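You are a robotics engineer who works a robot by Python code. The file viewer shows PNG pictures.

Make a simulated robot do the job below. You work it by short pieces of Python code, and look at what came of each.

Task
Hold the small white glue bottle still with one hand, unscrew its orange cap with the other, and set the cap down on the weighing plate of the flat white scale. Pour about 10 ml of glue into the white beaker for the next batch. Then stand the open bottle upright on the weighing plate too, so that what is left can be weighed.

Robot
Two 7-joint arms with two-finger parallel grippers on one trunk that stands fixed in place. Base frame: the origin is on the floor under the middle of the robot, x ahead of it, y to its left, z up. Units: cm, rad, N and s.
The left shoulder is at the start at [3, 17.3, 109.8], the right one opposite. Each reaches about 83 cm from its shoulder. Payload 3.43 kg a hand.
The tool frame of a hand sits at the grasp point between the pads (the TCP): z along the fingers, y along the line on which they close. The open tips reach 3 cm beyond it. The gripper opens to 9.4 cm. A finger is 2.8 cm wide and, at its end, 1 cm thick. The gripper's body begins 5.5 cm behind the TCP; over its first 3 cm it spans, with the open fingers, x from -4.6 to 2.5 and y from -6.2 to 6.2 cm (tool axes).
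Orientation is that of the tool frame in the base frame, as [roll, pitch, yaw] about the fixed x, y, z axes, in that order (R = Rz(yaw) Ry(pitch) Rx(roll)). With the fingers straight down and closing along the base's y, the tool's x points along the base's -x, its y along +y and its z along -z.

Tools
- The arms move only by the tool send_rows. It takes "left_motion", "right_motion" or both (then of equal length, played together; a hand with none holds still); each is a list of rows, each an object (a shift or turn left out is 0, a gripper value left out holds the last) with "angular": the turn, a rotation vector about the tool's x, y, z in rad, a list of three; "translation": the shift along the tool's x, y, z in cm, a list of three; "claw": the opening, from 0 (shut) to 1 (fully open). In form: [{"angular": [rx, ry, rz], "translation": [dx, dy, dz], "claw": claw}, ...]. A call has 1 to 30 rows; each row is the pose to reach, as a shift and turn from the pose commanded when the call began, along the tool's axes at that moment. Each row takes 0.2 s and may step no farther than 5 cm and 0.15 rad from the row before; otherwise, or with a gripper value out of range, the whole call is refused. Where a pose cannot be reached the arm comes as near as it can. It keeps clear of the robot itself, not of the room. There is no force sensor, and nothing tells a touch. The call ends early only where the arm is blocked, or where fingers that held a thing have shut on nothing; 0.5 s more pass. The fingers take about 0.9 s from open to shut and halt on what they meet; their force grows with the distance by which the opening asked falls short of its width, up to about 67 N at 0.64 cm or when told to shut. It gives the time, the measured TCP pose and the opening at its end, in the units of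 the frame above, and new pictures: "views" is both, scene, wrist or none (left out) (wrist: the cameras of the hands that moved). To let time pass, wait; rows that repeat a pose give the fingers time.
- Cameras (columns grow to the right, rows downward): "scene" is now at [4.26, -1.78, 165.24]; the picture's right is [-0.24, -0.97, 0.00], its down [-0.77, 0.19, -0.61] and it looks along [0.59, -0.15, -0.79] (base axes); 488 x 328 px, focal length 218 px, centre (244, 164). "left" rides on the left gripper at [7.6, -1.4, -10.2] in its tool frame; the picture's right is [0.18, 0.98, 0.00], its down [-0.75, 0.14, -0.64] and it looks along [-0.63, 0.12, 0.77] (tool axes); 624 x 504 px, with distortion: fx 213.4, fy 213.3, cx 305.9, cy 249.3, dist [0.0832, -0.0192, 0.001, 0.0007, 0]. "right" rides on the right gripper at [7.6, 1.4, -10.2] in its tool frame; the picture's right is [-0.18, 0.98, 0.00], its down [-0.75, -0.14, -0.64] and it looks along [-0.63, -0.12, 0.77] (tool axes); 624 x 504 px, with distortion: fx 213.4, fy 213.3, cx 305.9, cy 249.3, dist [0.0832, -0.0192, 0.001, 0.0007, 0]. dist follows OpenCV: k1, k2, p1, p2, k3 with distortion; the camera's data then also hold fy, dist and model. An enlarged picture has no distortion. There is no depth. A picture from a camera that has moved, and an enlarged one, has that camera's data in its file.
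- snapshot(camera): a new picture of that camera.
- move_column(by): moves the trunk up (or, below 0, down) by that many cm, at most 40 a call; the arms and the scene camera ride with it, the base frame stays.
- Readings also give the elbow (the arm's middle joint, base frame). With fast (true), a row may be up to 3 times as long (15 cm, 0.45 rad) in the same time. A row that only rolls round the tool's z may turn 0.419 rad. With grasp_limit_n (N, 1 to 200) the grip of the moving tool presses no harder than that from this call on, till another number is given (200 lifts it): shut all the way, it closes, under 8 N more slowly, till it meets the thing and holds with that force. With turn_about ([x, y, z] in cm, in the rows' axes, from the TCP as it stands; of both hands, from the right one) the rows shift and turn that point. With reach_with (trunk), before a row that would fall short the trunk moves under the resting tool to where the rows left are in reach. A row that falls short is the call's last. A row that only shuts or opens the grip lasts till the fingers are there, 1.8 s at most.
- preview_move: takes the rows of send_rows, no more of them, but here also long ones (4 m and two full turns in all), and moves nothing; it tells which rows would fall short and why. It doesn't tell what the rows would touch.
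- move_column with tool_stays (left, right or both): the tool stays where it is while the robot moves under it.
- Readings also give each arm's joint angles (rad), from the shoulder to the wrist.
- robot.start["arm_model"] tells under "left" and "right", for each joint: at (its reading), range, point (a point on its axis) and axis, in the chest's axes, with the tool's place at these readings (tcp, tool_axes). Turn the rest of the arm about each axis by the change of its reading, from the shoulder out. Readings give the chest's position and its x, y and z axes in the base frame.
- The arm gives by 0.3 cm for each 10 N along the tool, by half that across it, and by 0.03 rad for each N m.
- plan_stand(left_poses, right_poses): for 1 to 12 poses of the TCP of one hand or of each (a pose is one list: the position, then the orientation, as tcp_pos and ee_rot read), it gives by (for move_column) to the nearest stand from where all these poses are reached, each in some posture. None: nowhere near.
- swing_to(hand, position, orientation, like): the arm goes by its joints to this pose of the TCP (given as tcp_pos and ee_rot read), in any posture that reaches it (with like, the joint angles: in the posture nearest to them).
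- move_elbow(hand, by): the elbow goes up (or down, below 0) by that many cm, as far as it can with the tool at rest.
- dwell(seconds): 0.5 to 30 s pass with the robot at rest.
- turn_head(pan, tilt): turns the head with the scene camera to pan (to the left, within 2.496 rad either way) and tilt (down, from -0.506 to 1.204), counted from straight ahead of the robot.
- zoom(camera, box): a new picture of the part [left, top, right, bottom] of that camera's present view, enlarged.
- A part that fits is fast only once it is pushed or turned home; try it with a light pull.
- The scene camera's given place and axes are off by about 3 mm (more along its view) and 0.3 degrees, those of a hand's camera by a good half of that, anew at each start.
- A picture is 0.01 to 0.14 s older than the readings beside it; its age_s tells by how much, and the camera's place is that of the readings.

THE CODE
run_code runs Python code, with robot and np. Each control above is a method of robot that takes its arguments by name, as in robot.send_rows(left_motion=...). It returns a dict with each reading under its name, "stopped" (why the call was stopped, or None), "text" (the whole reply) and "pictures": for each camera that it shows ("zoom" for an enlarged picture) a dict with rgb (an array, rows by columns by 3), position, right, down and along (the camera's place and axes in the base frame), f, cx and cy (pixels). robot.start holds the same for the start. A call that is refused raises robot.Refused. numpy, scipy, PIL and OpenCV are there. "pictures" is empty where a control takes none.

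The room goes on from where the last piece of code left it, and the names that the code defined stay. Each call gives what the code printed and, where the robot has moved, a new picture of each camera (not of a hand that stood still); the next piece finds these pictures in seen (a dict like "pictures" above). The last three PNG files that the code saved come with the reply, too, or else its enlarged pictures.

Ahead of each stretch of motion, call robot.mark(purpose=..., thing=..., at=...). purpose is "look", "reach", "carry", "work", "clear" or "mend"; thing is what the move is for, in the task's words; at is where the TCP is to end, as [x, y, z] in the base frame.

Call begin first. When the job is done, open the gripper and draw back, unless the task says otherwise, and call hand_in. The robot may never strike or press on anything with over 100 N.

Request:
begin()

```text
The code runs in /workdir/runs/start0.
clock: 0.0
left_tcp_pos: [42.36, 7.52, 107.51]
left_ee_rot: [3.142, 0.0, 3.141]
left_opening: 9.4
left_joint angles: [-0.316, 0.407, 0.075, 1.785, -0.394, 1.119, 0.592]
left_elbow: [18.17, 21.86, 138.07]
right_tcp_pos: [41.85, -25.48, 109.02]
right_ee_rot: [-3.139, 0.001, -3.14]
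right_opening: 9.4
right_joint angles: [0.016, 0.218, -0.01, 1.792, -0.382, 1.15, 0.136]
right_elbow: [13.47, -27.84, 138.77]
trunk travel left (down, up): [-21.5, 19.5]
chest position: [0.06, 0.02, 109.85]
chest axes: [[1.0, 0.0, 0.0], [0.0, 1.0, 0.0], [0.0, 0.0, 1.0]]
head pan, tilt: [-0.241, 0.913]
at 0 s; pictures: scene, right, left
```

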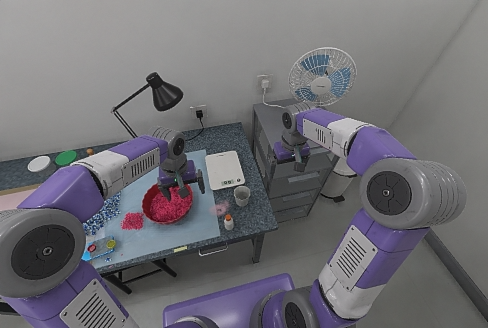

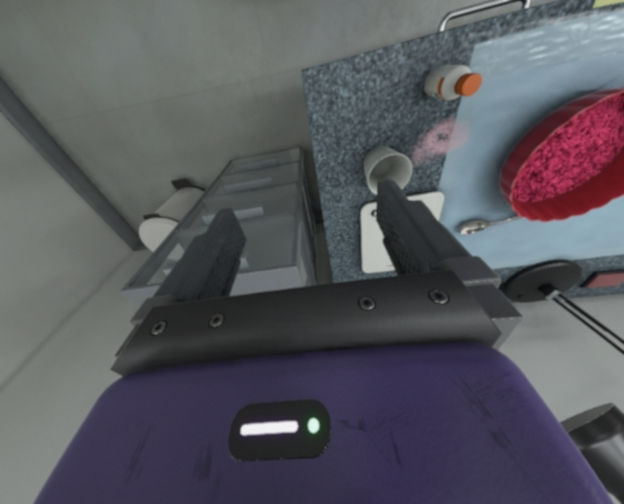

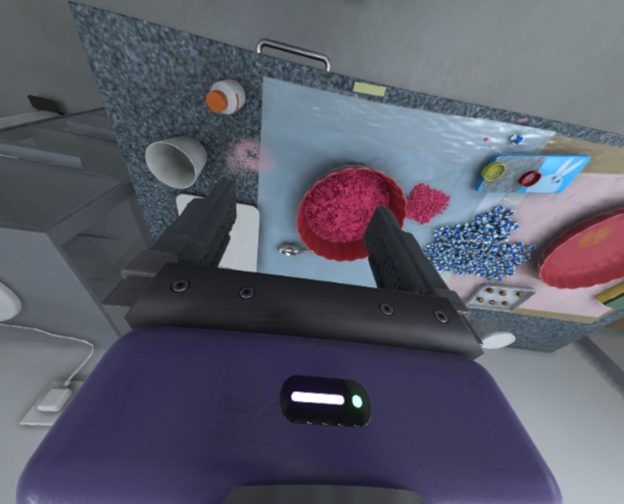

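```python
import json
print(robot.start.keys())
print(robot.start['text'])
print(json.dumps(robot.start['arm_model'], default=lambda x: np.array(x).tolist()))
for k,v in robot.start['pictures'].items():
    print(k, {a:(b if a!='rgb' else b.shape) for a,b in v.items()})
z1=robot.zoom(camera='scene', box=[185,140,285,240])
z2=robot.zoom(camera='left', box=[135,65,275,205])
z3=robot.zoom(camera='right', box=[350,50,500,200])
for z in (z1,z2,z3):
    print(z['text'])
    print({a:(b if a!='rgb' else b.shape) for a,b in z['pictures']['zoom'].items()})
```

```text
dict_keys(['stopped', 'text', 'clock', 'left_tcp_pos', 'left_ee_rot', 'left_opening', 'left_joint angles', 'left_elbow', 'right_tcp_pos', 'right_ee_rot', 'right_opening', 'right_joint angles', 'right_elbow', 'trunk travel left (down, up)', 'chest position', 'chest axes', 'head pan, tilt', 'pictures', 'arm_model'])
clock: 0.0
left_tcp_pos: [42.36, 7.52, 107.51]
left_ee_rot: [3.142, 0.0, 3.141]
left_opening: 9.4
left_joint angles: [-0.316, 0.407, 0.075, 1.785, -0.394, 1.119, 0.592]
left_elbow: [18.17, 21.86, 138.07]
right_tcp_pos: [41.85, -25.48, 109.02]
right_ee_rot: [-3.139, 0.001, -3.14]
right_opening: 9.4
right_joint angles: [0.016, 0.218, -0.01, 1.792, -0.382, 1.15, 0.136]
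right_elbow: [13.47, -27.84, 138.77]
trunk travel left (down, up): [-21.5, 19.5]
chest position: [0.06, 0.02, 109.85]
chest axes: [[1.0, 0.0, 0.0], [0.0, 1.0, 0.0], [0.0, 0.0, 1.0]]
head pan, tilt: [-0.241, 0.913]
{"left": {"at": [-0.31678, 0.40631, 0.0754, 1.78617, -0.3941, 1.11945, 0.59219], "range": [[-2.25147, 2.25147], [-1.46608, 2.05949], [-2.56563, 2.56563], [0.03491, 2.56563], [-2.86234, 2.86234], [-2.00713, 2.00713], [-3.00197, 3.00197]], "point": [[3.0, 11.92, -14.85], [3.0, 17.34, 0.0], [6.63, 19.27, 8.75], [18.11, 22.1, 28.3], [27.17, 17.65, 27.1], [42.29, 7.49, 18.29], [42.3, 7.49, 11.29]], "axis": [[0.0, 0.3429, 0.9394], [0.3115, 0.8926, -0.3258], [-0.3756, -0.1994, -0.9051], [0.3764, 0.8596, -0.3455], [-0.7471, 0.5021, 0.4356], [0.5579, 0.8299, 0.0002], [-0.0007, 0.0002, 1.0]], "slides": [false, false, false, false, false, false, false], "tcp": [42.31, 7.49, -2.21], "tool_axes": [[-1.0, -0.0002, -0.0007], [-0.0002, 1.0, -0.0002], [0.0007, -0.0002, -1.0]]}, "right": {"at": [0.01553, 0.21764, -0.01012, 1.79245, -0.3824, 1.15087, 0.13561], "range": [[-2.25147, 2.25147], [-1.46608, 2.05949], [-2.56563, 2.56563], [0.03491, 2.56563], [-2.86234, 2.86234], [-2.00713, 2.00713], [-3.00197, 3.00197]], "point": [[3.0, -11.92, -14.85], [3.0, -17.34, 0.0], [5.09, -20.61, 8.86], [13.42, -28.06, 28.79], [23.55, -28.02, 27.91], [41.86, -25.52, 19.66], [41.86, -25.52, 12.66]], "axis": [[0.0, 0.3429, -0.9394], [0.0155, 0.9393, 0.3429], [0.2158, -0.338, 0.9161], [0.0254, 0.9398, 0.3407], [0.9048, 0.1234, -0.4076], [-0.1351, 0.9908, -0.0001], [0.0001, 0.0, -1.0]], "slides": [false, false, false, false, false, false, false], "tcp": [41.86, -25.52, -0.84], "tool_axes": [[-1.0, 0.0, -0.0001], [0.0, 1.0, 0.0], [0.0001, 0.0, -1.0]]}}
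scene {'position': array([  4.26,  -1.78, 165.24]), 'right': array([-0.2379, -0.9713,  0.    ]), 'down': array([-0.7689,  0.1884, -0.611 ]), 'along': array([ 0.5935, -0.1454, -0.7916]), 'f': 217.8, 'cx': 244.0, 'cy': 164.0, 'age_s': 0.04, 'rgb': (328, 488, 3)}
right {'position': array([ 34.29, -24.02, 119.17]), 'right': array([1.830e-01, 9.831e-01, 4.000e-04]), 'down': array([ 0.7538, -0.1405,  0.6419]), 'along': array([ 0.6311, -0.1172, -0.7668]), 'f': 213.4, 'cx': 305.9, 'cy': 249.3, 'fy': 213.3, 'dist': array([ 0.0832, -0.0192,  0.001 ,  0.0007,  0.    ]), 'model': 'radial', 'age_s': 0.024, 'rgb': (504, 624, 3)}
left {'position': array([ 34.66,   6.08, 117.89]), 'right': array([-1.840e-01,  9.829e-01, -4.000e-04]), 'down': array([0.7531, 0.1414, 0.6425]), 'along': array([ 0.6315,  0.1179, -0.7663]), 'f': 213.4, 'cx': 305.9, 'cy': 249.3, 'fy': 213.3, 'dist': array([ 0.0832, -0.0192,  0.001 ,  0.0007,  0.    ]), 'model': 'radial', 'age_s': 0.048, 'rgb': (504, 624, 3)}
3.28 times; it has an f, cx and cy of its own
{'position': array([  4.26,  -1.78, 165.24]), 'right': array([-0.2379, -0.9713,  0.    ]), 'down': array([-0.7689,  0.1884, -0.611 ]), 'along': array([ 0.5935, -0.1454, -0.7916]), 'f': 714.4, 'cx': 273.5, 'cy': 78.7, 'age_s': 0.04, 'rgb': (328, 488, 3)}
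3.77 times; it has an f, cx and cy of its own
{'position': array([ 34.66,   6.08, 117.89]), 'right': array([-1.840e-01,  9.829e-01, -4.000e-04]), 'down': array([0.7531, 0.1414, 0.6425]), 'along': array([ 0.6315,  0.1179, -0.7663]), 'f': 803.5, 'cx': 676.0, 'cy': 663.4, 'age_s': 0.048, 'rgb': (503, 624, 3)}
3.53 times; it has an f, cx and cy of its own
{'position': array([ 34.29, -24.02, 119.17]), 'right': array([1.830e-01, 9.831e-01, 4.000e-04]), 'down': array([ 0.7538, -0.1405,  0.6419]), 'along': array([ 0.6311, -0.1172, -0.7668]), 'f': 753.8, 'cx': -86.7, 'cy': 668.7, 'age_s': 0.024, 'rgb': (503, 624, 3)}
at 0 s; pictures: 002_zoom.png, 003_zoom.png, 004_zoom.png
```

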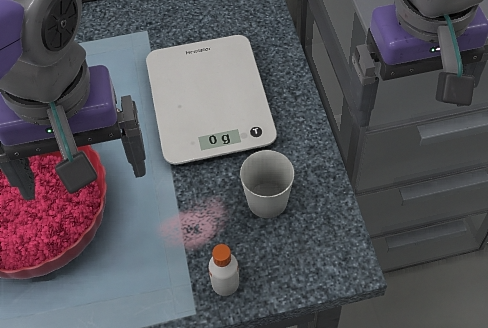

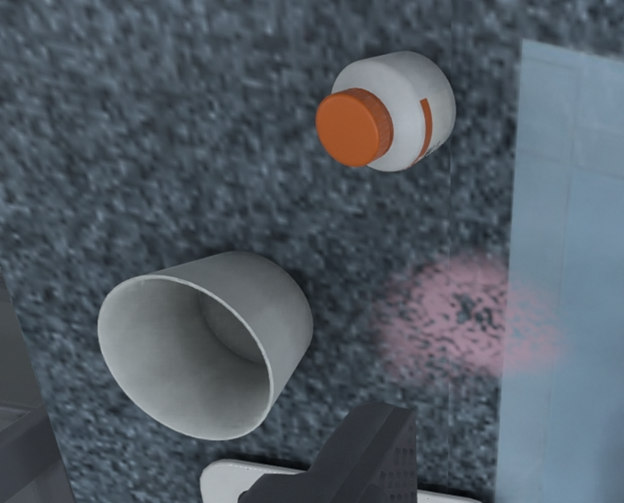

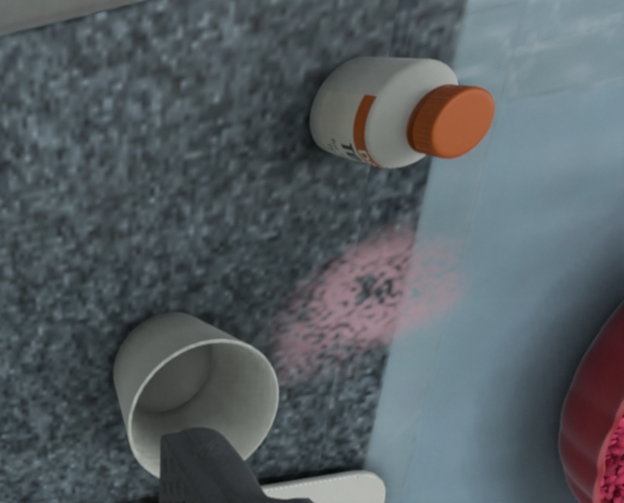

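```python
from PIL import Image, ImageDraw
import cv2
from scipy.spatial.transform import Rotation as Rot
def zm(cam, box):
    return robot.zoom(camera=cam, box=box)['pictures']['zoom']
def ray(p,u,v):
    if 'dist' in p and p.get('dist') is not None:
        K=np.array([[p['f'],0,p['cx']],[0,p.get('fy',p['f']),p['cy']],[0,0,1]])
        x,y=cv2.undistortPoints(np.array([[[u,v]]],float),K,np.array(p['dist'],float))[0,0]
    else:
        x,y=(u-p['cx'])/p['f'],(v-p['cy'])/p['f']
    d=np.array(p['along'])+x*np.array(p['right'])+y*np.array(p['down'])
    return np.array(p['position'],float), d/np.linalg.norm(d)
def proj(p,P):
    P=np.atleast_2d(np.array(P,float))-np.array(p['position'])
    c=np.stack([P@p['right'],P@p['down'],P@p['along']],1)
    if 'dist' in p and p.get('dist') is not None:
        K=np.array([[p['f'],0,p['cx']],[0,p.get('fy',p['f']),p['cy']],[0,0,1]])
        return cv2.projectPoints(c,np.zeros(3),np.zeros(3),K,np.array(p['dist'],float))[0][:,0]
    return np.stack([p['cx']+p['f']*c[:,0]/c[:,2],p['cy']+p['f']*c[:,1]/c[:,2]],1)
def tri(rays):
    A=np.zeros((3,3));b=np.zeros(3)
    for o,d in rays:
        M=np.eye(3)-np.outer(d,d);A+=M;b+=M@o
    P=np.linalg.solve(A,b)
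    return P,[np.linalg.norm(np.cross(P-o,d)) for o,d in rays]
def onz(p,u,v,z):
    o,d=ray(p,u,v);return o+d*(z-o[2])/d[2]
def save(p,name,s=1):
    im=Image.fromarray(p['rgb'] if isinstance(p,dict) else p)
    if s!=1: im=im.resize((int(im.width*s),int(im.height*s)),Image.LANCZOS)
    im.save(name)
ZS,ZL,ZR=[z['pictures']['zoom'] for z in (z1,z2,z3)]
bS=zm('scene',[205,180,260,235])
bL=zm('left',[185,55,270,140])
bR=zm('right',[412,40,497,125])
print('cap top',tri([ray(ZS,221.5,252),ray(ZL,347.5,129),ray(ZR,462,122)]))
```

```text
cap top (array([40.43390086, -4.37022663, 84.7843668 ]), [np.float64(0.17447095669244925), np.float64(0.07278992556952622), np.float64(0.11010269462070568)])
at 0 s; pictures: 005_zoom.png, 006_zoom.png, 007_zoom.png
```

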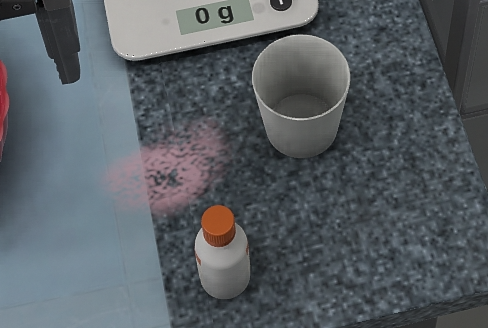

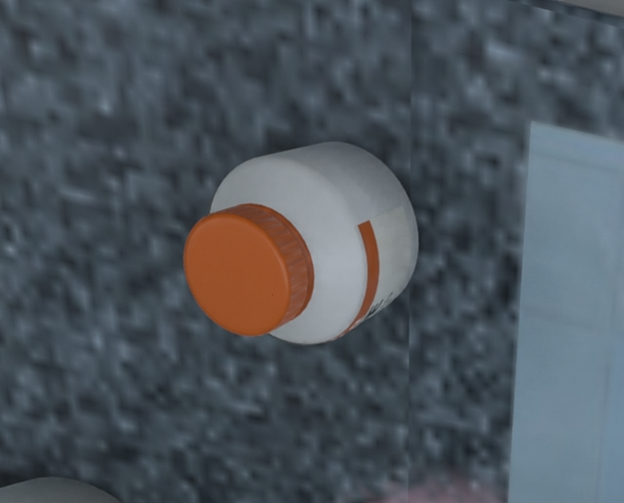

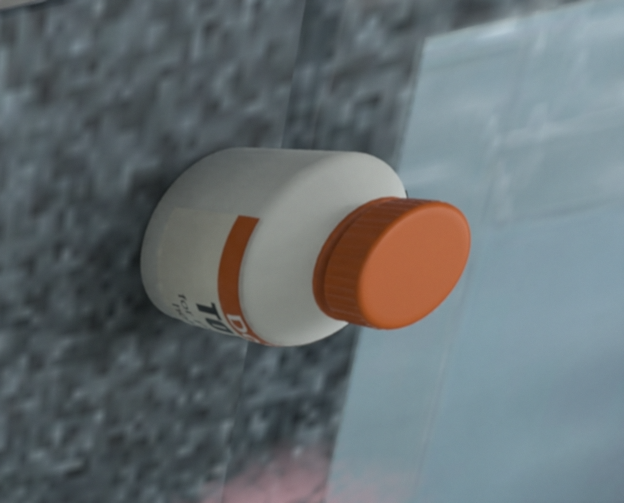

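```python
print('cap top',tri([ray(bS,217.5,219.5),ray(bL,236,275),ray(bR,415,265)]))
print('cap top LR',tri([ray(bL,236,275),ray(bR,415,265)]))
print('mat corner',tri([ray(ZS,195,315),ray(bL,531,121),ray(bR,424,39)]))
print('mat corner LR',tri([ray(bL,531,121),ray(bR,424,39)]))
def circ(c,r,n=72):
    t=np.linspace(0,2*np.pi,n)
    return np.array(c)+np.stack([r*np.cos(t),r*np.sin(t),0*t],1)
def overlay(p,curves,s=1.5):
    im=Image.fromarray(p['rgb']);im=im.resize((int(im.width*s),int(im.height*s)),Image.LANCZOS)
    d=ImageDraw.Draw(im)
    for i,c in enumerate(curves):
        uv=(proj(p,c)+0.5)*s-0.5
        col=['lime','yellow','cyan','magenta','red','blue'][i%6]
        if len(uv)==1: d.ellipse([uv[0,0]-2,uv[0,1]-2,uv[0,0]+2,uv[0,1]+2],fill=col)
        else: d.line([tuple(x) for x in uv],fill=col,width=1)
    return im
def fitcirc(obs,x0):
    from scipy.optimize import least_squares
    def f(x):
        r=[]
        for p,pts in obs:
            for u,v in pts:
                P=onz(p,u,v,x[2]);r.append(np.hypot(P[0]-x[0],P[1]-x[1])-x[3])
        return r
    s=least_squares(f,x0);return s.x,np.std(s.fun)
oS=(bS,[(253,75),(301,35),(350,75),(301,118),(267,48),(337,48)])
oL=(ZL,[(98,325),(152,275),(273,385),(220,439),(140,405),(230,308)])
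oR=(ZR,[(128,425),(220,339),(278,395),(165,360),(255,448)])
print(fitcirc([oS,oL,oR],[52,-10,82,4]))
print(fitcirc([oL,oR],[52,-10,82,4]))
cL=(bL,[(183,262),(223,213),(290,288),(250,336),(205,315),(270,235)])
cR=(bR,[(360,292),(435,203),(470,240),(390,329),(445,297),(385,233)])
cS=(bS,[(201,219),(217,206),(234,219),(218,234)])
print(fitcirc([cL,cR],[40,-4,84,1.5]))
print(fitcirc([cS,cL,cR],[40,-4,84,1.5]))
```

```text
cap top (array([40.44570801, -4.35348506, 84.85046685]), [np.float64(0.1734401359254997), np.float64(0.06739118755013496), np.float64(0.11466347774926819)])
cap top LR (array([40.39724947, -4.42571269, 84.79401474]), [np.float64(0.018301161593762803), np.float64(0.01830116159376127)])
mat corner (array([37.38493376,  0.15802791, 75.07725811]), [np.float64(0.20819408256160088), np.float64(0.15234213974705732), np.float64(0.07443480511405175)])
mat corner LR (array([3.73682204e+01, 2.14690206e-02, 7.51899722e+01]), [np.float64(0.026915547912070573), np.float64(0.026915547912090675)])
(array([ 50.93811443, -12.53536014,  82.59579991,   3.54282766]), np.float64(0.10500117421367865))
(array([ 50.86331986, -12.58643918,  82.58648005,   3.53718235]), np.float64(0.04617298328830448))
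(array([40.42626045, -4.41903647, 84.76530835,  1.05854468]), np.float64(0.02376054713867003))
(array([40.46831875, -4.37101258, 84.77366553,  1.0568691 ]), np.float64(0.08489264597738092))
at 0 s; pictures: none, as the robot has not moved
```

```python
B=np.array([40.42,-4.42]);K=np.array([50.87,-12.58])
prof=[(84.77,1.1),(83.1,1.12),(81.3,1.9),(75.2,1.9)]
cur=[circ([*B,z],r) for z,r in prof]+[circ([*K,82.59],3.54),circ([*K,75.2],2.7)]
overlay(bL,cur).save('a.png');overlay(bR,cur).save('b.png');overlay(bS,cur,2).save('c.png')
```

```text
at 0 s; pictures: a.png, b.png, c.png
```

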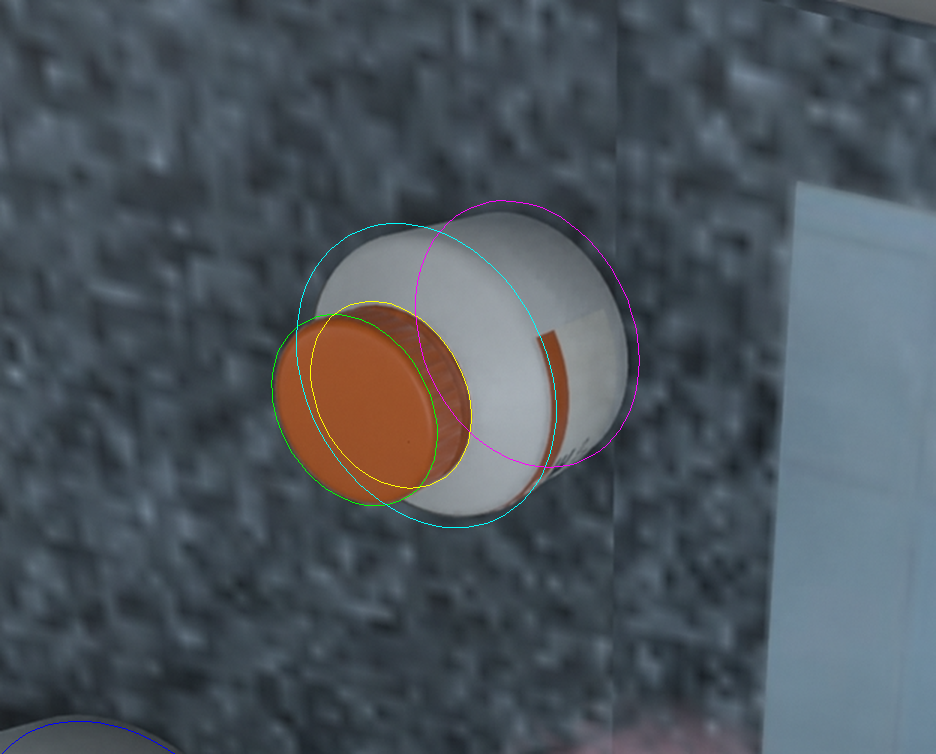

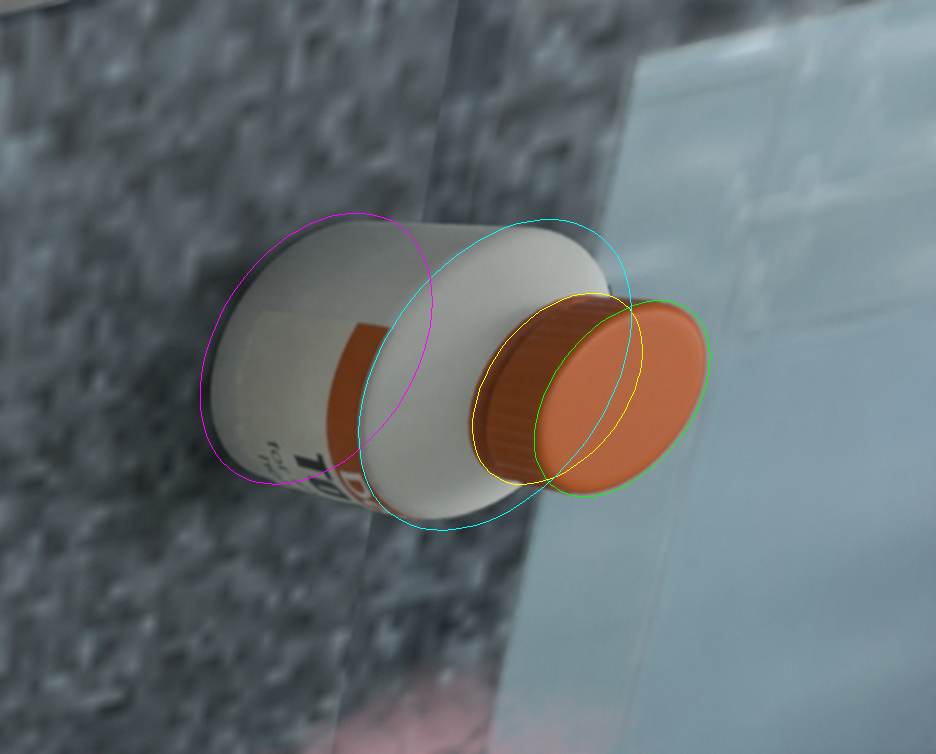

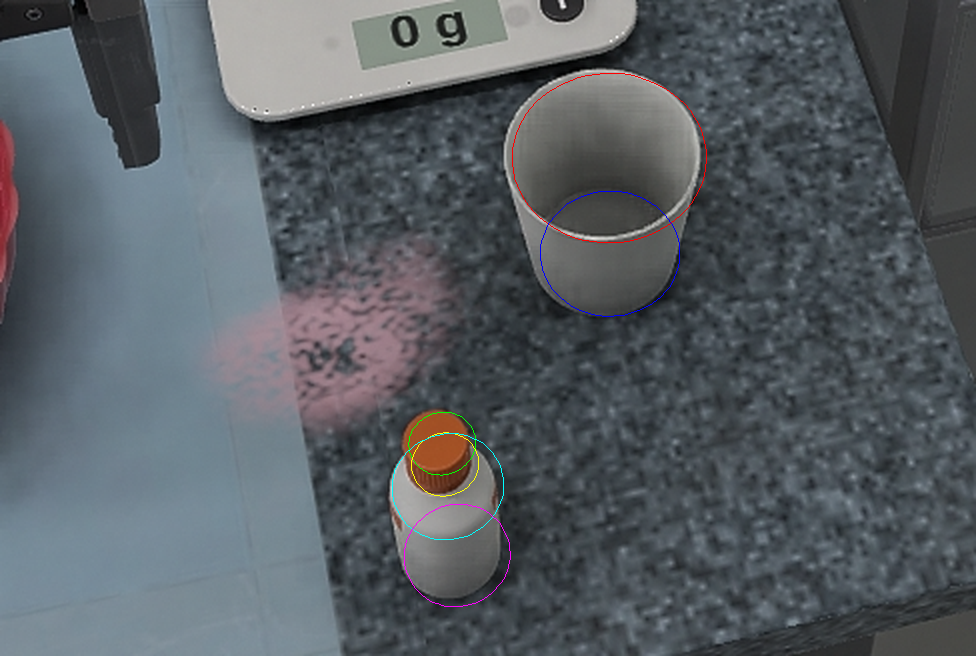

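```python
sS=zm('scene',[195,143,265,198])
wS=zm('scene',[110,110,350,270])
lR=zm('right',[420,62,465,107])
```

```text
at 0 s; pictures: 008_zoom.png, 009_zoom.png, 010_zoom.png
```

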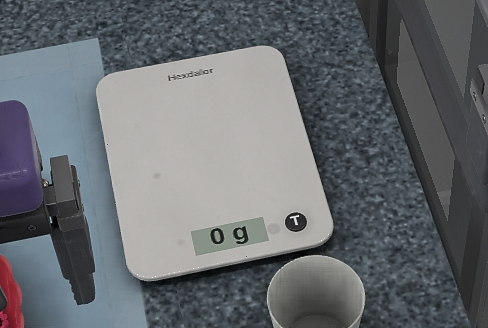

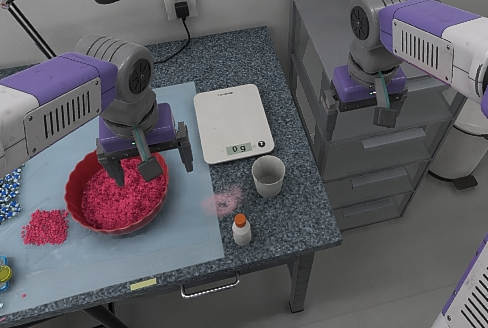

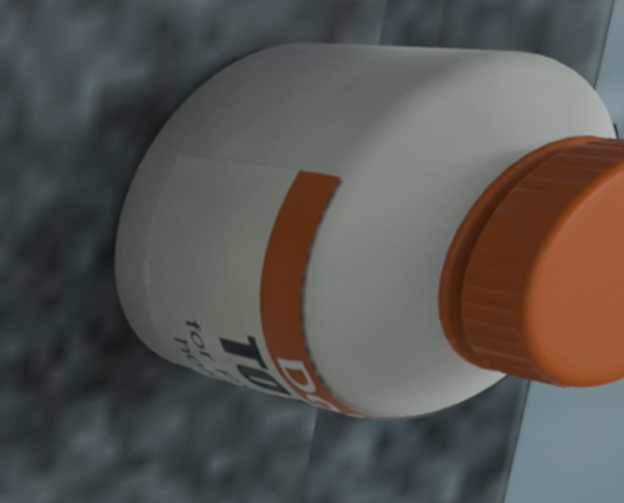

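```python
sL=zm('left',[160,150,420,290])
sR=zm('right',[345,175,465,285])
cRr=zm('right',[110,120,340,310])
```

```text
at 0 s; pictures: 011_zoom.png, 012_zoom.png, 013_zoom.png
```

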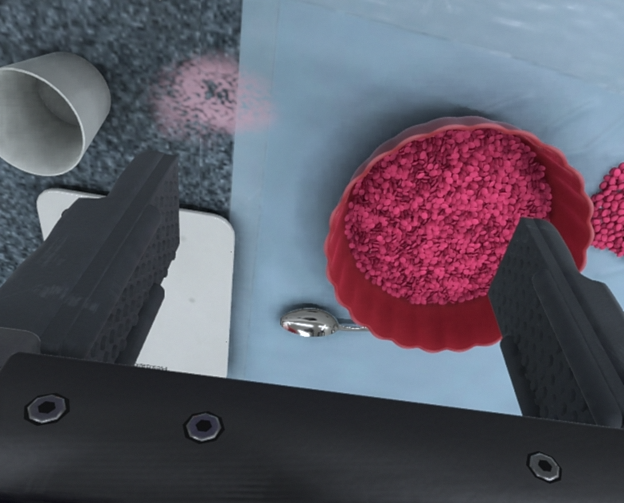

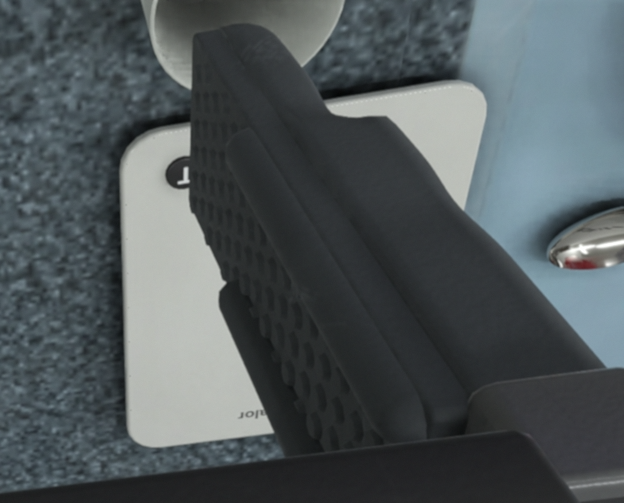

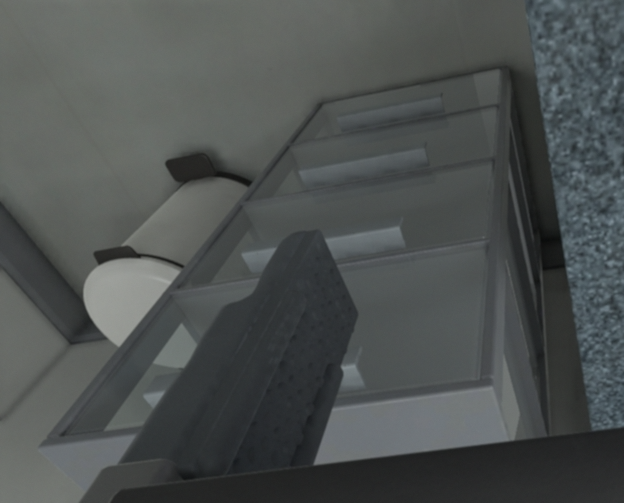

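```python
np.set_printoptions(precision=3,suppress=True)
S0=robot.start['pictures']
print('T key',tri([ray(sS,295.5,221.5),ray(sR,185,173)]))
print('scale near-left corner',tri([ray(sS,134,274),ray(sR,481,88),ray(sL,229,221)]))
print('scale near-left corner LR',tri([ray(sR,481,88),ray(sL,229,221)]))
print('scale near-right corner',tri([ray(sS,330,238),ray(sR,132,142),ray(sL,41,194)]))
print('scale near-right corner LR',tri([ray(sR,132,142),ray(sL,41,194)]))
print('scale far-right corner',tri([ray(sS,277,49),ray(sR,134,441)]))
print('r of logo',tri([ray(sS,212,71),ray(sR,241,415)]))
for n,(u,v) in dict(fl=(100,79),fr=(277,49),nl=(134,274),nr=(330,238),dTL=(191,232),dTR=(263,217),dBL=(195,256),T=(295.5,221.5)).items(): print(n,onz(sS,u,v,76.8))
print('bowl',fitcirc([(sL,[(326,255),(460,125),(592,230),(445,351),(360,180),(555,155),(365,327)]),(wS,[(66,190),(118,234),(169,182),(85,224),(155,215),(80,160)])],[50,17,82,10]))
print('table corner',tri([ray(wS,342,238),ray(S0['right'],303,70),ray(S0['left'],69,2)]))
print('table edge',onz(S0['left'],600,133,75.1),onz(S0['left'],258,50,75.1),onz(wS,266,26,75.1))
print('cabinet',tri([ray(cRr,492,386),ray(wS,327,142)]))
print('spoon',onz(sL,280,320,75.5))
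AM=robot.start['arm_model']
def fk(hand,q,chest=np.array([0.06,0.02,109.85]),pts=False):
    m=AM[hand];T=np.eye(4);P=[]
    for i in range(7):
        a=np.array(m['axis'][i],float);a/=np.linalg.norm(a);p=np.array(m['point'][i],float)
        P.append(T[:3,:3]@p+T[:3,3]+chest)
        R=Rot.from_rotvec(a*(q[i]-m['at'][i])).as_matrix()
        Ti=np.eye(4);Ti[:3,:3]=R;Ti[:3,3]=p-R@p;T=T@Ti
    pos=T[:3,:3]@np.array(m['tcp'])+T[:3,3]+chest
    R=T[:3,:3]@np.array(m['tool_axes']).T
    return (pos,R,np.array(P)) if pts else (pos,R)
from scipy.optimize import least_squares
def ik(hand,pos,R,q0,chest=np.array([0.06,0.02,109.85]),w=0.02):
    rg=np.array(AM[hand]['range']);q0=np.clip(np.array(q0,float),rg[:,0]+1e-3,rg[:,1]-1e-3)
    def f(q):
        p,Rq=fk(hand,q,chest)
        return np.r_[p-pos,20*Rot.from_matrix(R.T@Rq).as_rotvec(),w*(q-q0)]
    s=least_squares(f,q0,bounds=(rg[:,0],rg[:,1]))
    return s.x,np.linalg.norm(s.fun[:6])
def side(yaw,pitch):
    y,p=np.radians(yaw),np.radians(pitch)
    z=np.array([np.cos(y)*np.cos(p),np.sin(y)*np.cos(p),-np.sin(p)])
    x=np.array([np.cos(y)*np.sin(p),np.sin(y)*np.sin(p),np.cos(p)])
    return np.stack([x,np.cross(z,x),z],1)
def down(yawx):
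    y=np.radians(yawx);x=np.array([np.cos(y),np.sin(y),0]);z=np.array([0,0,-1.])
    return np.stack([x,np.cross(z,x),z],1)
print(fk('left',robot.start['left_joint angles']))
```

```text
T key (array([ 61.834, -13.195,  76.368]), [np.float64(0.01681183840905861), np.float64(0.016811838409066672)])
scale near-left corner (array([59.407,  0.115, 76.852]), [np.float64(0.37529214414983936), np.float64(0.07986652012397746), np.float64(0.3504584021890165)])
scale near-left corner LR (array([59.21 , -0.043, 76.904]), [np.float64(0.16100349160781494), np.float64(0.1610034916078086)])
scale near-right corner (array([ 59.437, -15.71 ,  76.693]), [np.float64(0.20427970760043643), np.float64(0.11329492242604573), np.float64(0.11432185103064309)])
scale near-right corner LR (array([ 59.433, -15.82 ,  76.707]), [np.float64(0.03935921754076076), np.float64(0.03935921754075342)])
scale far-right corner (array([ 80.87 , -15.847,  76.017]), [np.float64(0.10504228498917521), np.float64(0.10504228498917)])
r of logo (array([79.303, -9.566, 76.475]), [np.float64(0.08863360028079877), np.float64(0.08863360028082735)])
fl [80.368  0.29  76.8  ]
fr [ 80.073 -15.669  76.8  ]
nl [59.777  0.363 76.8  ]
nr [ 59.363 -15.487  76.8  ]
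dTL [62.595 -4.704 76.8  ]
dTR [ 62.632 -10.664  76.8  ]
dBL [60.275 -4.615 76.8  ]
T [ 61.574 -13.14   76.8  ]
bowl (array([57.496, 19.757, 79.162, 11.247]), np.float64(0.3260183713653361))
table corner (array([ 35.183, -24.458,  75.416]), [np.float64(0.2731067715956975), np.float64(0.22171514142035822), np.float64(0.1640369573150737)])
table edge [35.465 56.725 75.1  ] [34.741 -0.883 75.1  ] [103.83  -24.154  75.1  ]
cabinet (array([ 37.214, -21.316, 113.939]), [np.float64(3.9521031185956264), np.float64(3.9521031185956255)])
spoon [70.637  5.481 75.5  ]
(array([ 42.42 ,   7.535, 107.629]), array([[-1.   , -0.001,  0.001],
       [-0.001,  1.   , -0.001],
       [-0.001, -0.001, -1.   ]]))
at 0 s; pictures: none, as the robot has not moved
```

```python
print('cab floor',onz(cRr,503,69,0),onz(cRr,322,103,0))
gL=zm('scene',[140,130,230,210])
gR=zm('scene',[255,100,335,180])
gRL=zm('right',[470,40,624,260])
```

```text
cab floor [ 64.594 -32.53    0.   ] [ 64.201 -69.447   0.   ]
at 0 s; pictures: 014_zoom.png, 015_zoom.png, 016_zoom.png
```

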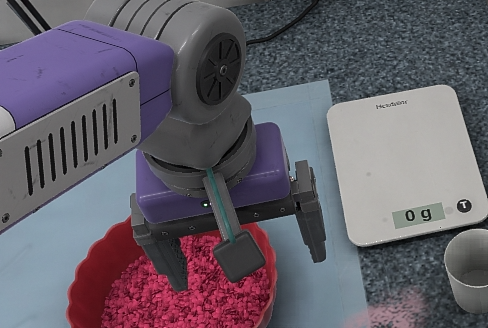

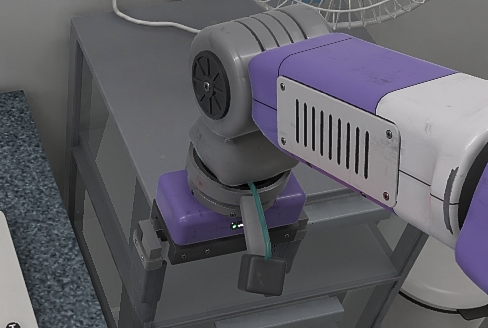

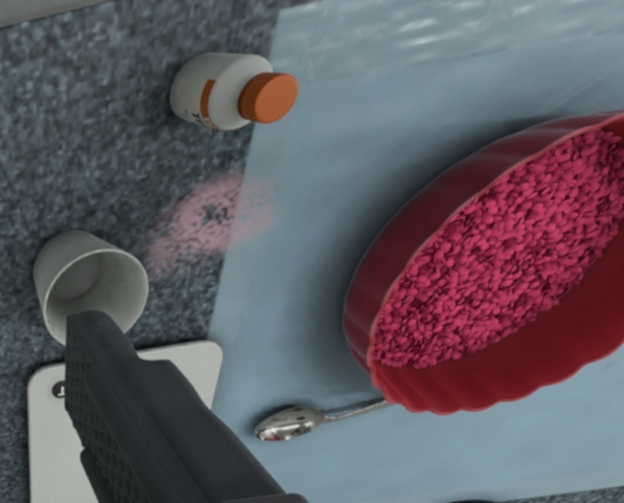

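```python
print('bowl',fitcirc([(sL,[(326,255),(460,125),(592,230),(445,351),(360,180),(555,155),(365,327)]),(gRL,[(370,355),(420,255),(500,180),(600,124),(440,413),(540,383)])],[50,17,82,10]))
for uv in [(212,247),(247,231),(265,259),(231,277)]: print(onz(gL,*uv,120.3))
qL0=robot.start['left_joint angles'];qR0=robot.start['right_joint angles']
def Raxis(a,ang): return Rot.from_rotvec(np.array(a,float)/np.linalg.norm(a)*ang).as_matrix()
for dz in (0,-8):
  ch=np.array([0.06,0.02,109.85+dz])
  for yaw in (-30,-45,-60,-75):
    R=side(yaw,20);pos=np.array([*B,78.5])
    # follow path
    q=np.array(qL0);R0=down(180);p0=np.array(robot.start['left_tcp_pos']);rv=Rot.from_matrix(R0.T@R).as_rotvec()
    sols=[]
    rng=np.random.default_rng(0)
    for k in range(14):
        qq,e=ik('left',pos,R,rng.uniform(-1,1,7)*[1.5,1,1.5,1,2.5,1.8,2.8]+[0,0.5,0,1.5,0,0,0],ch)
        if e<0.05: sols.append(qq)
    print('dz',dz,'yaw',yaw)
    for s in sols[:6]: print('   ',s,fk('left',s,ch,True)[2][3])
```

```text
bowl (array([56.101, 18.978, 81.588, 10.454]), np.float64(0.1918305811229264))
[ 34.065   7.321 120.3  ]
[ 34.681   5.257 120.3  ]
[ 32.526   4.399 120.3  ]
[ 31.806   6.383 120.3  ]
dz 0 yaw -30
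    [ 0.034  1.453  0.128  2.213  2.862  1.523 -0.645] [ 35.485  18.063 109.912]
    [-1.102  1.772 -0.617  2.213 -2.862  1.523  0.621] [ 18.909 -10.932 110.3  ]
    [-0.699  1.551 -0.381  2.213  0.071 -1.61  -3.002] [ 28.628  -2.124 114.154]
    [-0.033  1.446  0.081  2.213 -0.252 -1.542  2.564] [ 35.461  16.267 110.782]
    [-1.102  1.772 -0.617  2.213 -2.862  1.523  0.621] [ 18.908 -10.933 110.299]
    [-1.102  1.772 -0.617  2.213 -2.862  1.523  0.621] [ 18.908 -10.933 110.299]
dz 0 yaw -45
    [-0.336  1.419 -0.287  2.182  2.689  1.513 -0.213] [ 33.962   8.745 114.614]
    [-0.662  1.561 -0.529  2.183 -0.279 -1.65  -3.002] [ 29.618  -0.874 113.595]
    [ 0.344  1.406  0.248  2.183 -0.623 -1.133  2.295] [ 33.824  27.493 108.191]
    [-0.662  1.561 -0.529  2.183 -0.279 -1.65  -3.002] [ 29.618  -0.874 113.595]
    [-0.662  1.561 -0.529  2.183 -0.279 -1.65  -3.002] [ 29.618  -0.874 113.594]
    [ 0.859  1.652  0.625  2.182  2.611  0.787 -1.47 ] [25.476 36.897 96.899]
dz 0 yaw -60
    [-0.291  1.382 -0.374  2.092  2.337  1.406 -0.169] [ 34.361  10.797 115.236]
    [ 1.165  1.852  0.885  2.092 -2.809  0.308 -2.642] [17.55  38.736 90.228]
    [-0.622  1.571 -0.659  2.093 -0.606 -1.672 -3.002] [ 30.522   0.403 113.032]
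    [ 0.583  1.397  0.406  2.093 -0.929 -0.67   2.29 ] [ 30.806  33.789 106.366]
    [ 1.152  1.837  0.875  2.092 -2.862  0.301 -2.574] [17.947 38.851 90.656]
    [ 1.152  1.837  0.875  2.092 -2.862  0.301 -2.574] [17.947 38.851 90.656]
dz 0 yaw -75
    [-0.248  1.36  -0.416  1.953  1.994  1.317 -0.07 ] [ 34.634  12.477 115.426]
    [ 0.908  1.581  0.753  1.953 -2.573 -0.064 -2.677] [24.799 38.798 98.908]
    [ 0.885  1.561  0.73   1.954 -2.229 -0.087 -3.002] [25.325 38.614 99.632]
    [ 0.59   1.367  0.43   1.954 -1.558 -0.453  2.832] [ 30.66   34.202 107.304]
    [ 0.92   1.593  0.766  1.953 -2.862 -0.057 -2.398] [24.504 38.885 98.503]
    [ 0.895  1.57   0.741  1.953 -2.365 -0.075 -2.875] [25.08  38.704 99.294]
dz -8 yaw -30
    [-0.79   1.291 -0.417  2.406  0.042 -1.528 -3.002] [ 26.523  -0.975 114.702]
    [-0.282  1.185 -0.007  2.406 -0.09  -1.515  2.758] [ 33.04   12.25  113.118]
    [-0.79   1.291 -0.417  2.406  0.042 -1.528 -3.002] [ 26.523  -0.975 114.702]
    [-0.79   1.291 -0.417  2.406  0.042 -1.528 -3.002] [ 26.523  -0.975 114.702]
    [-0.872  1.329 -0.481  2.406  0.066 -1.523 -2.908] [ 24.928  -3.115 114.275]
    [ 1.116  2.059  0.941  2.406 -0.217 -1.139  0.97 ] [17.701 33.555 77.866]
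dz -8 yaw -45
    [-0.496  1.182 -0.362  2.371  2.715  1.467 -0.113] [ 30.995   7.633 115.149]
    [-0.739  1.298 -0.57   2.372 -0.352 -1.571 -3.002] [ 27.896   0.536 114.179]
    [ 0.151  1.136  0.211  2.372 -0.487 -1.179  2.444] [ 33.515  24.596 110.334]
    [-0.739  1.298 -0.57   2.372 -0.352 -1.571 -3.002] [ 27.896   0.536 114.179]
    [-0.739  1.298 -0.57   2.372 -0.352 -1.571 -3.002] [ 27.896   0.536 114.179]
    [-0.751  1.306 -0.58   2.372 -0.347 -1.577 -2.988] [ 27.692   0.161 114.07 ]
dz -8 yaw -60
    [-0.423  1.147 -0.438  2.273  2.327  1.372 -0.083] [ 31.678  10.364 115.412]
    [ 1.091  1.707  1.013  2.273 -2.749  0.453 -2.495] [20.339 40.325 86.818]
    [-0.683  1.302 -0.688  2.274 -0.716 -1.587 -3.002] [ 29.161   2.177 113.685]
    [ 0.456  1.136  0.414  2.274 -0.803 -0.73   2.39 ] [ 31.172  32.457 107.655]
    [ 1.056  1.652  0.981  2.273 -2.862  0.43  -2.34 ] [21.378 40.562 88.507]
    [ 1.056  1.652  0.981  2.273 -2.862  0.43  -2.34 ] [21.378 40.562 88.507]
dz -8 yaw -75
    [-0.357  1.129 -0.465  2.126  1.962  1.294  0.011] [ 32.187  12.501 115.261]
    [ 0.893  1.417  0.875  2.126 -2.471  0.022 -2.607] [25.371 40.251 96.36 ]
    [ 0.904  1.43   0.888  2.126 -2.085  0.036 -3.002] [25.159 40.347 95.923]
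    [ 0.865  1.385  0.844  2.126 -1.044 -0.036  2.271] [25.902 39.964 97.471]
    [ 0.888  1.411  0.869  2.126 -2.862  0.018 -2.212] [25.478 40.198 96.581]
    [ 0.894  1.418  0.876  2.126 -2.428  0.023 -2.651] [25.355 40.258 96.328]
at 0 s; pictures: none, as the robot has not moved
```

```python
def rpy2R(r): return Rot.from_euler('xyz',r).as_matrix()
def R2rpy(R): return Rot.from_matrix(R).as_euler('xyz')
CMD={h:(np.array(robot.start[h+'_tcp_pos'],float),rpy2R(robot.start[h+'_ee_rot'])) for h in ('left','right')}
LAST=robot.start
def rows(hand,poses):
    p0,R0=CMD[hand];out=[]
    for ps in poses:
        r={'translation':(R0.T@(np.array(ps[0])-p0)).tolist(),'angular':Rot.from_matrix(R0.T@ps[1]).as_rotvec().tolist()}
        if len(ps)>2 and ps[2] is not None: r['claw']=float(ps[2])
        out.append(r)
    return out
def steps(hand,poses):
    pr=CMD[hand];d=[];a=[]
    for ps in poses:
        d.append(np.linalg.norm(ps[0]-pr[0]));a.append(Rot.from_matrix(pr[1].T@ps[1]).magnitude());pr=ps
    return round(max(d),2),round(max(a),3)
def kw(L,Rr):
    k={}
    if L: k['left_motion']=rows('left',L)
    if Rr: k['right_motion']=rows('right',Rr)
    return k
def preview(L=None,Rr=None):
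    r=robot.preview_move(**kw(L,Rr));print(r['text']);return r
def go(L=None,Rr=None,quiet=False,**k):
    global LAST
    r=robot.send_rows(**kw(L,Rr),**k);LAST=r
    if r['stopped']: print('STOPPED',r['stopped'])
    if L: CMD['left']=(np.array(L[-1][0],float),L[-1][1])
    if Rr: CMD['right']=(np.array(Rr[-1][0],float),Rr[-1][1])
    if not quiet:
        print(r['text'])
        for h in ('left','right'):
            print(h,'err',np.array(r[h+'_tcp_pos'])-CMD[h][0],Rot.from_matrix(rpy2R(r[h+'_ee_rot'])@CMD[h][1].T).as_rotvec())
    return r
def ease(t,a=0.2):
    t=np.clip(t,0,1);v=1/(1-a)
    return v*t*t/(2*a) if t<a else (1-v*(1-t)**2/(2*a) if t>1-a else v*(t-a/2))
def slerp(R0,R1,s): return R0@Rot.from_rotvec(Rot.from_matrix(R0.T@R1).as_rotvec()*s).as_matrix()
def bez(P,s):
    P=[np.array(p,float) for p in P]
    while len(P)>1: P=[a+(b-a)*s for a,b in zip(P,P[1:])]
    return P[0]
def track(hand,poses,q,show=5):
    for i,ps in enumerate(poses):
        q,e=ik(hand,ps[0],ps[1],q,np.array(LAST['chest position']),w=0.3)
        if i%show==show-1 or i==len(poses)-1: print(i,q,round(e,2),fk(hand,q,np.array(LAST['chest position']),True)[2][3])
    return q
RG=side(-50,18);PG=np.array([*B,78.2])-1.3*RG[:,2];PPRE=PG-6.5*RG[:,2]
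print(PG,PPRE)
N=24
Lp=[(bez([CMD['left'][0],[40,10,96],PPRE-4*RG[:,2]+[0,0,3],PPRE],ease((i+1)/N)),slerp(CMD['left'][1],RG,ease((i+1)/N)),1-0.25*min(1,(i+1)/8)) for i in range(N)]
print(steps('left',Lp));qL=track('left',Lp,qL0)
YR=50
Rp=[(bez([CMD['right'][0],[42,-20,105],[*B+[0,-5],99],[*B,93]],ease((i+1)/N)),down(180+(YR-180)*ease((i+1)/N)),1-0.5*min(1,(i+1)/12)) for i in range(N)]
print(steps('right',Rp));qR=track('right',Rp,qR0)
r=preview(Lp,Rp);print(r.keys())
r=preview(Lp+[(PG,RG),(PG,RG)],Rp+[Rp[-1],(np.array([*B,86.3]),down(YR))])
```

```text
[39.625 -3.473 78.602] [35.652  1.263 80.61 ]
(np.float64(1.83), 0.127)
4 [-0.187  0.415  0.06   1.902 -0.196  0.932  0.637] 0.0 [ 18.986  23.961 137.321]
9 [0.173 0.51  0.182 2.148 0.297 0.54  0.512] 0.0 [ 21.68   28.869 133.781]
14 [0.894 0.957 0.725 2.337 0.651 0.037 0.256] 0.0 [ 22.356  42.02  118.301]
19 [ 1.421  1.706  0.868  2.374  0.386 -0.371  0.311] 0.0 [10.452 44.106 93.06 ]
23 [ 1.576  1.922  0.833  2.352  0.281 -0.426  0.337] 0.0 [ 5.523 40.458 87.216]
(np.float64(1.51), 0.118)
4 [-0.049  0.242 -0.033  1.847 -0.388  1.091  0.512] 0.0 [ 14.214 -27.36  138.61 ]
9 [-0.207  0.321 -0.094  1.944 -0.392  0.958  1.255] 0.0 [ 16.369 -25.13  138.385]
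14 [-0.398  0.451 -0.195  2.001 -0.359  0.809  1.972] 0.0 [ 19.166 -21.081 137.757]
19 [-0.584  0.622 -0.322  2.003 -0.24   0.664  2.58 ] 0.0 [ 21.637 -15.352 136.371]
23 [-0.635  0.685 -0.362  1.993 -0.178  0.622  2.757] 0.0 [ 22.297 -13.314 135.661]
every row is in reach
dict_keys(['stopped', 'text', 'every row is in reach', 'pictures'])
every row is in reach
at 0 s; pictures: scene
```

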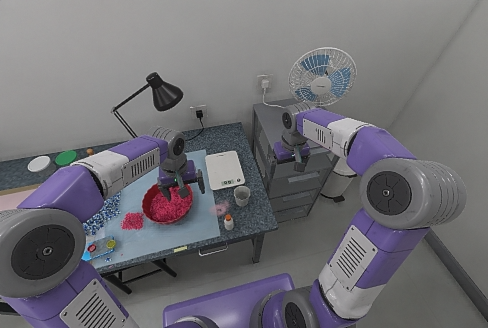

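```python
PC=np.array([*B,86.3])
def pourpose(yaw,tilt,lip,liph=84.55,lipr=0.8):
    # bottle frame: origin on axis at grasp height; tilts to the tool's right about the horizontal heading
    Ry=Raxis([0,0,1],np.radians(yaw+50))
    h=np.array([np.cos(np.radians(yaw)),np.sin(np.radians(yaw)),0]);rt=np.array([h[1],-h[0],0])
    Rt=Raxis(h,np.radians(tilt))
    v=Ry@(np.array([*B,liph])-PG)+lipr*rt
    return np.array(lip)-Rt@v, Rt@Ry@RG
Lt=[Lp[i] for i in (5,11,17,23)]+[(PG,RG)]*8
Rt_=[Rp[i] for i in (5,11,17,23)]+[Rp[-1]]+[(PC,down(YR+a)) for a in (0,80,160,240,320)]+[(PC+[0,0,6],down(YR+320)),(np.array([74,-12,80.5]),down(YR+220))]
Lt+= [pourpose(-35,t,[*K,z]) for t,z in ((20,90),(60,86),(110,84.5),(60,86),(0,90))]+[pourpose(-25,0,[70,-5,86.2])]
Rt_+=[(np.array([58,-25,97]),down(YR+130))]*6
r=preview(Lt,Rt_)
```

```text
right hand would fall short: row 12, 13 (row 12: the arm is stretched; short by 10.0 cm and 1.239 rad; another posture of the arm reaches the last pose; with reach_with the robot looks for a place from which the rows are in reach)
at 0 s; pictures: scene
```

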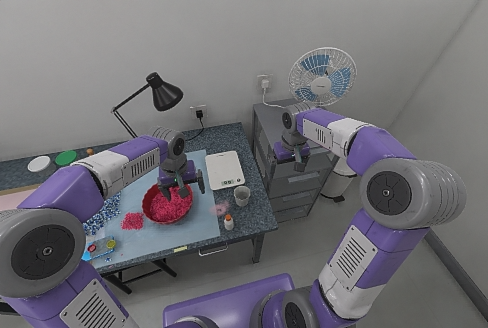

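```python
for x,t in ((66,8),(67,8),(67,10),(68,10),(68,12),(69,12),(69,15)):
    Rc=Raxis([0,1,0],-np.radians(t))@down(180)
    pc=np.array([x,-12,77.5])-2.3*Rc[:,2]
    print(x,t,end=' ');preview(None,Rt_[:11]+[(np.array([55,-10,93.]),down(270)),(pc+[0,0,5],Rc),(pc,Rc)])
```

```text
66 8 every row is in reach
67 8 every row is in reach
67 10 every row is in reach
68 10 every row is in reach
68 12 every row is in reach
69 12 every row is in reach
69 15 every row is in reach
at 0 s; pictures: scene
```

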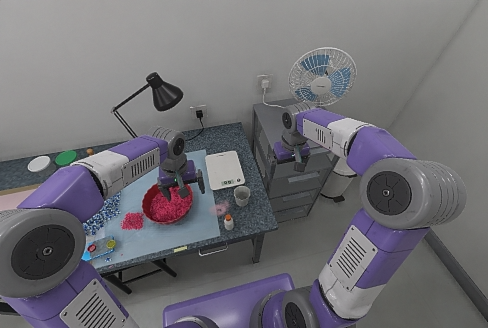

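```python
YR=52
Rp=[(bez([CMD['right'][0],[42,-20,105],[*B+[0,-5],99],[*B,93]],ease((i+1)/N)),down(180+(YR-180)*ease((i+1)/N)),1-0.5*min(1,(i+1)/12)) for i in range(N)]
robot.mark(purpose='reach',thing='small white glue bottle',at=PG.tolist())
r=go(Lp,Rp)
```

```text
clock: 5.2
left_tcp_pos: [35.6, 1.25, 80.63]
left_ee_rot: [-3.134, -1.26, -0.879]
left_opening: 7.0
left_joint angles: [1.606, 1.953, 0.841, 2.354, 0.34, -0.438, 0.25]
left_elbow: [4.77, 40.0, 86.78]
right_tcp_pos: [40.4, -4.48, 92.97]
right_ee_rot: [-3.14, 0.0, 0.904]
right_opening: 4.69
right_joint angles: [-0.63, 0.684, -0.36, 1.995, -0.178, 0.62, 2.723]
right_elbow: [22.18, -13.4, 135.89]
left joints allow a turn about the tool's z of: [6.283, -2.967]
right joints allow a turn about the tool's z of: [1.396, -6.283]
trunk travel left (down, up): [-21.5, 19.5]
chest position: [0.05, 0.04, 109.88]
chest axes: [[1.0, 0.0, 0.0001], [0.0, 1.0, -0.0002], [-0.0001, 0.0002, 1.0]]
head pan, tilt: [-0.241, 0.913]
left err [-0.052 -0.013  0.02 ] [-0.001 -0.004  0.001]
right err [-0.02 -0.06 -0.03] [ 0.001  0.001 -0.004]
at 5 s; pictures: scene, right, left
```

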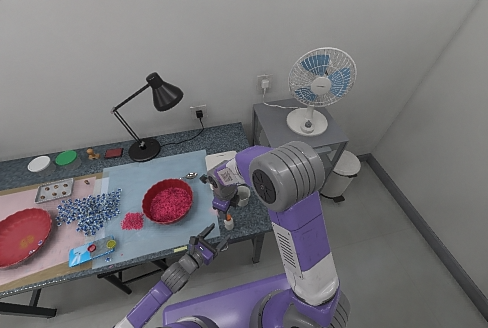

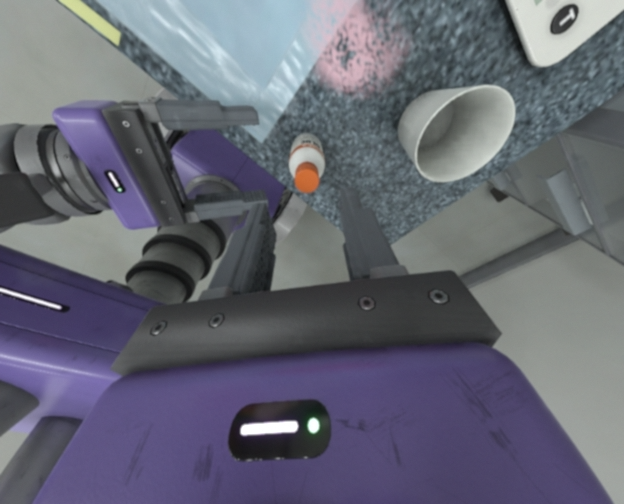

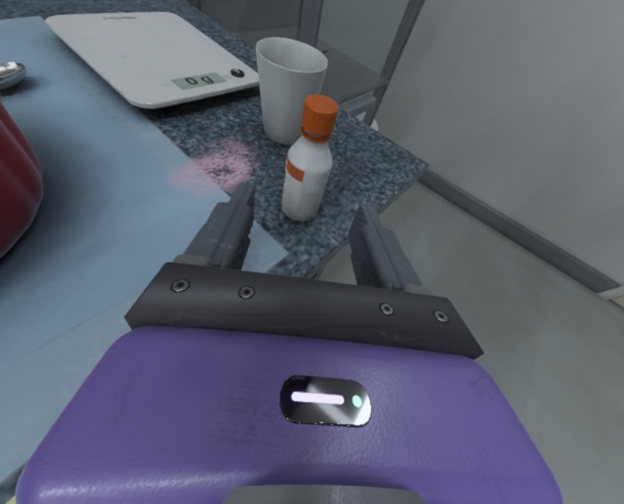

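```python
b2L=zm('left',[240,85,380,230]);b2R=zm('right',[265,122,350,207]);k2R=zm('right',[392,72,522,192])
k2L=zm('left',[230,28,350,150]);s2L=zm('left',[30,0,270,120])
prof=[(84.77,1.1),(83.1,1.12),(80.8,1.75),(75.2,1.75)]
cur=[circ([*B,z],r) for z,r in prof]+[circ([*K,82.59],3.54),circ([*K,75.2],2.7)]
overlay(b2L,cur,2).save('a.png');overlay(b2R,cur,2).save('b.png');overlay(k2R,cur,2).save('c.png')
```

```text
at 5 s; pictures: a.png, b.png, c.png
```

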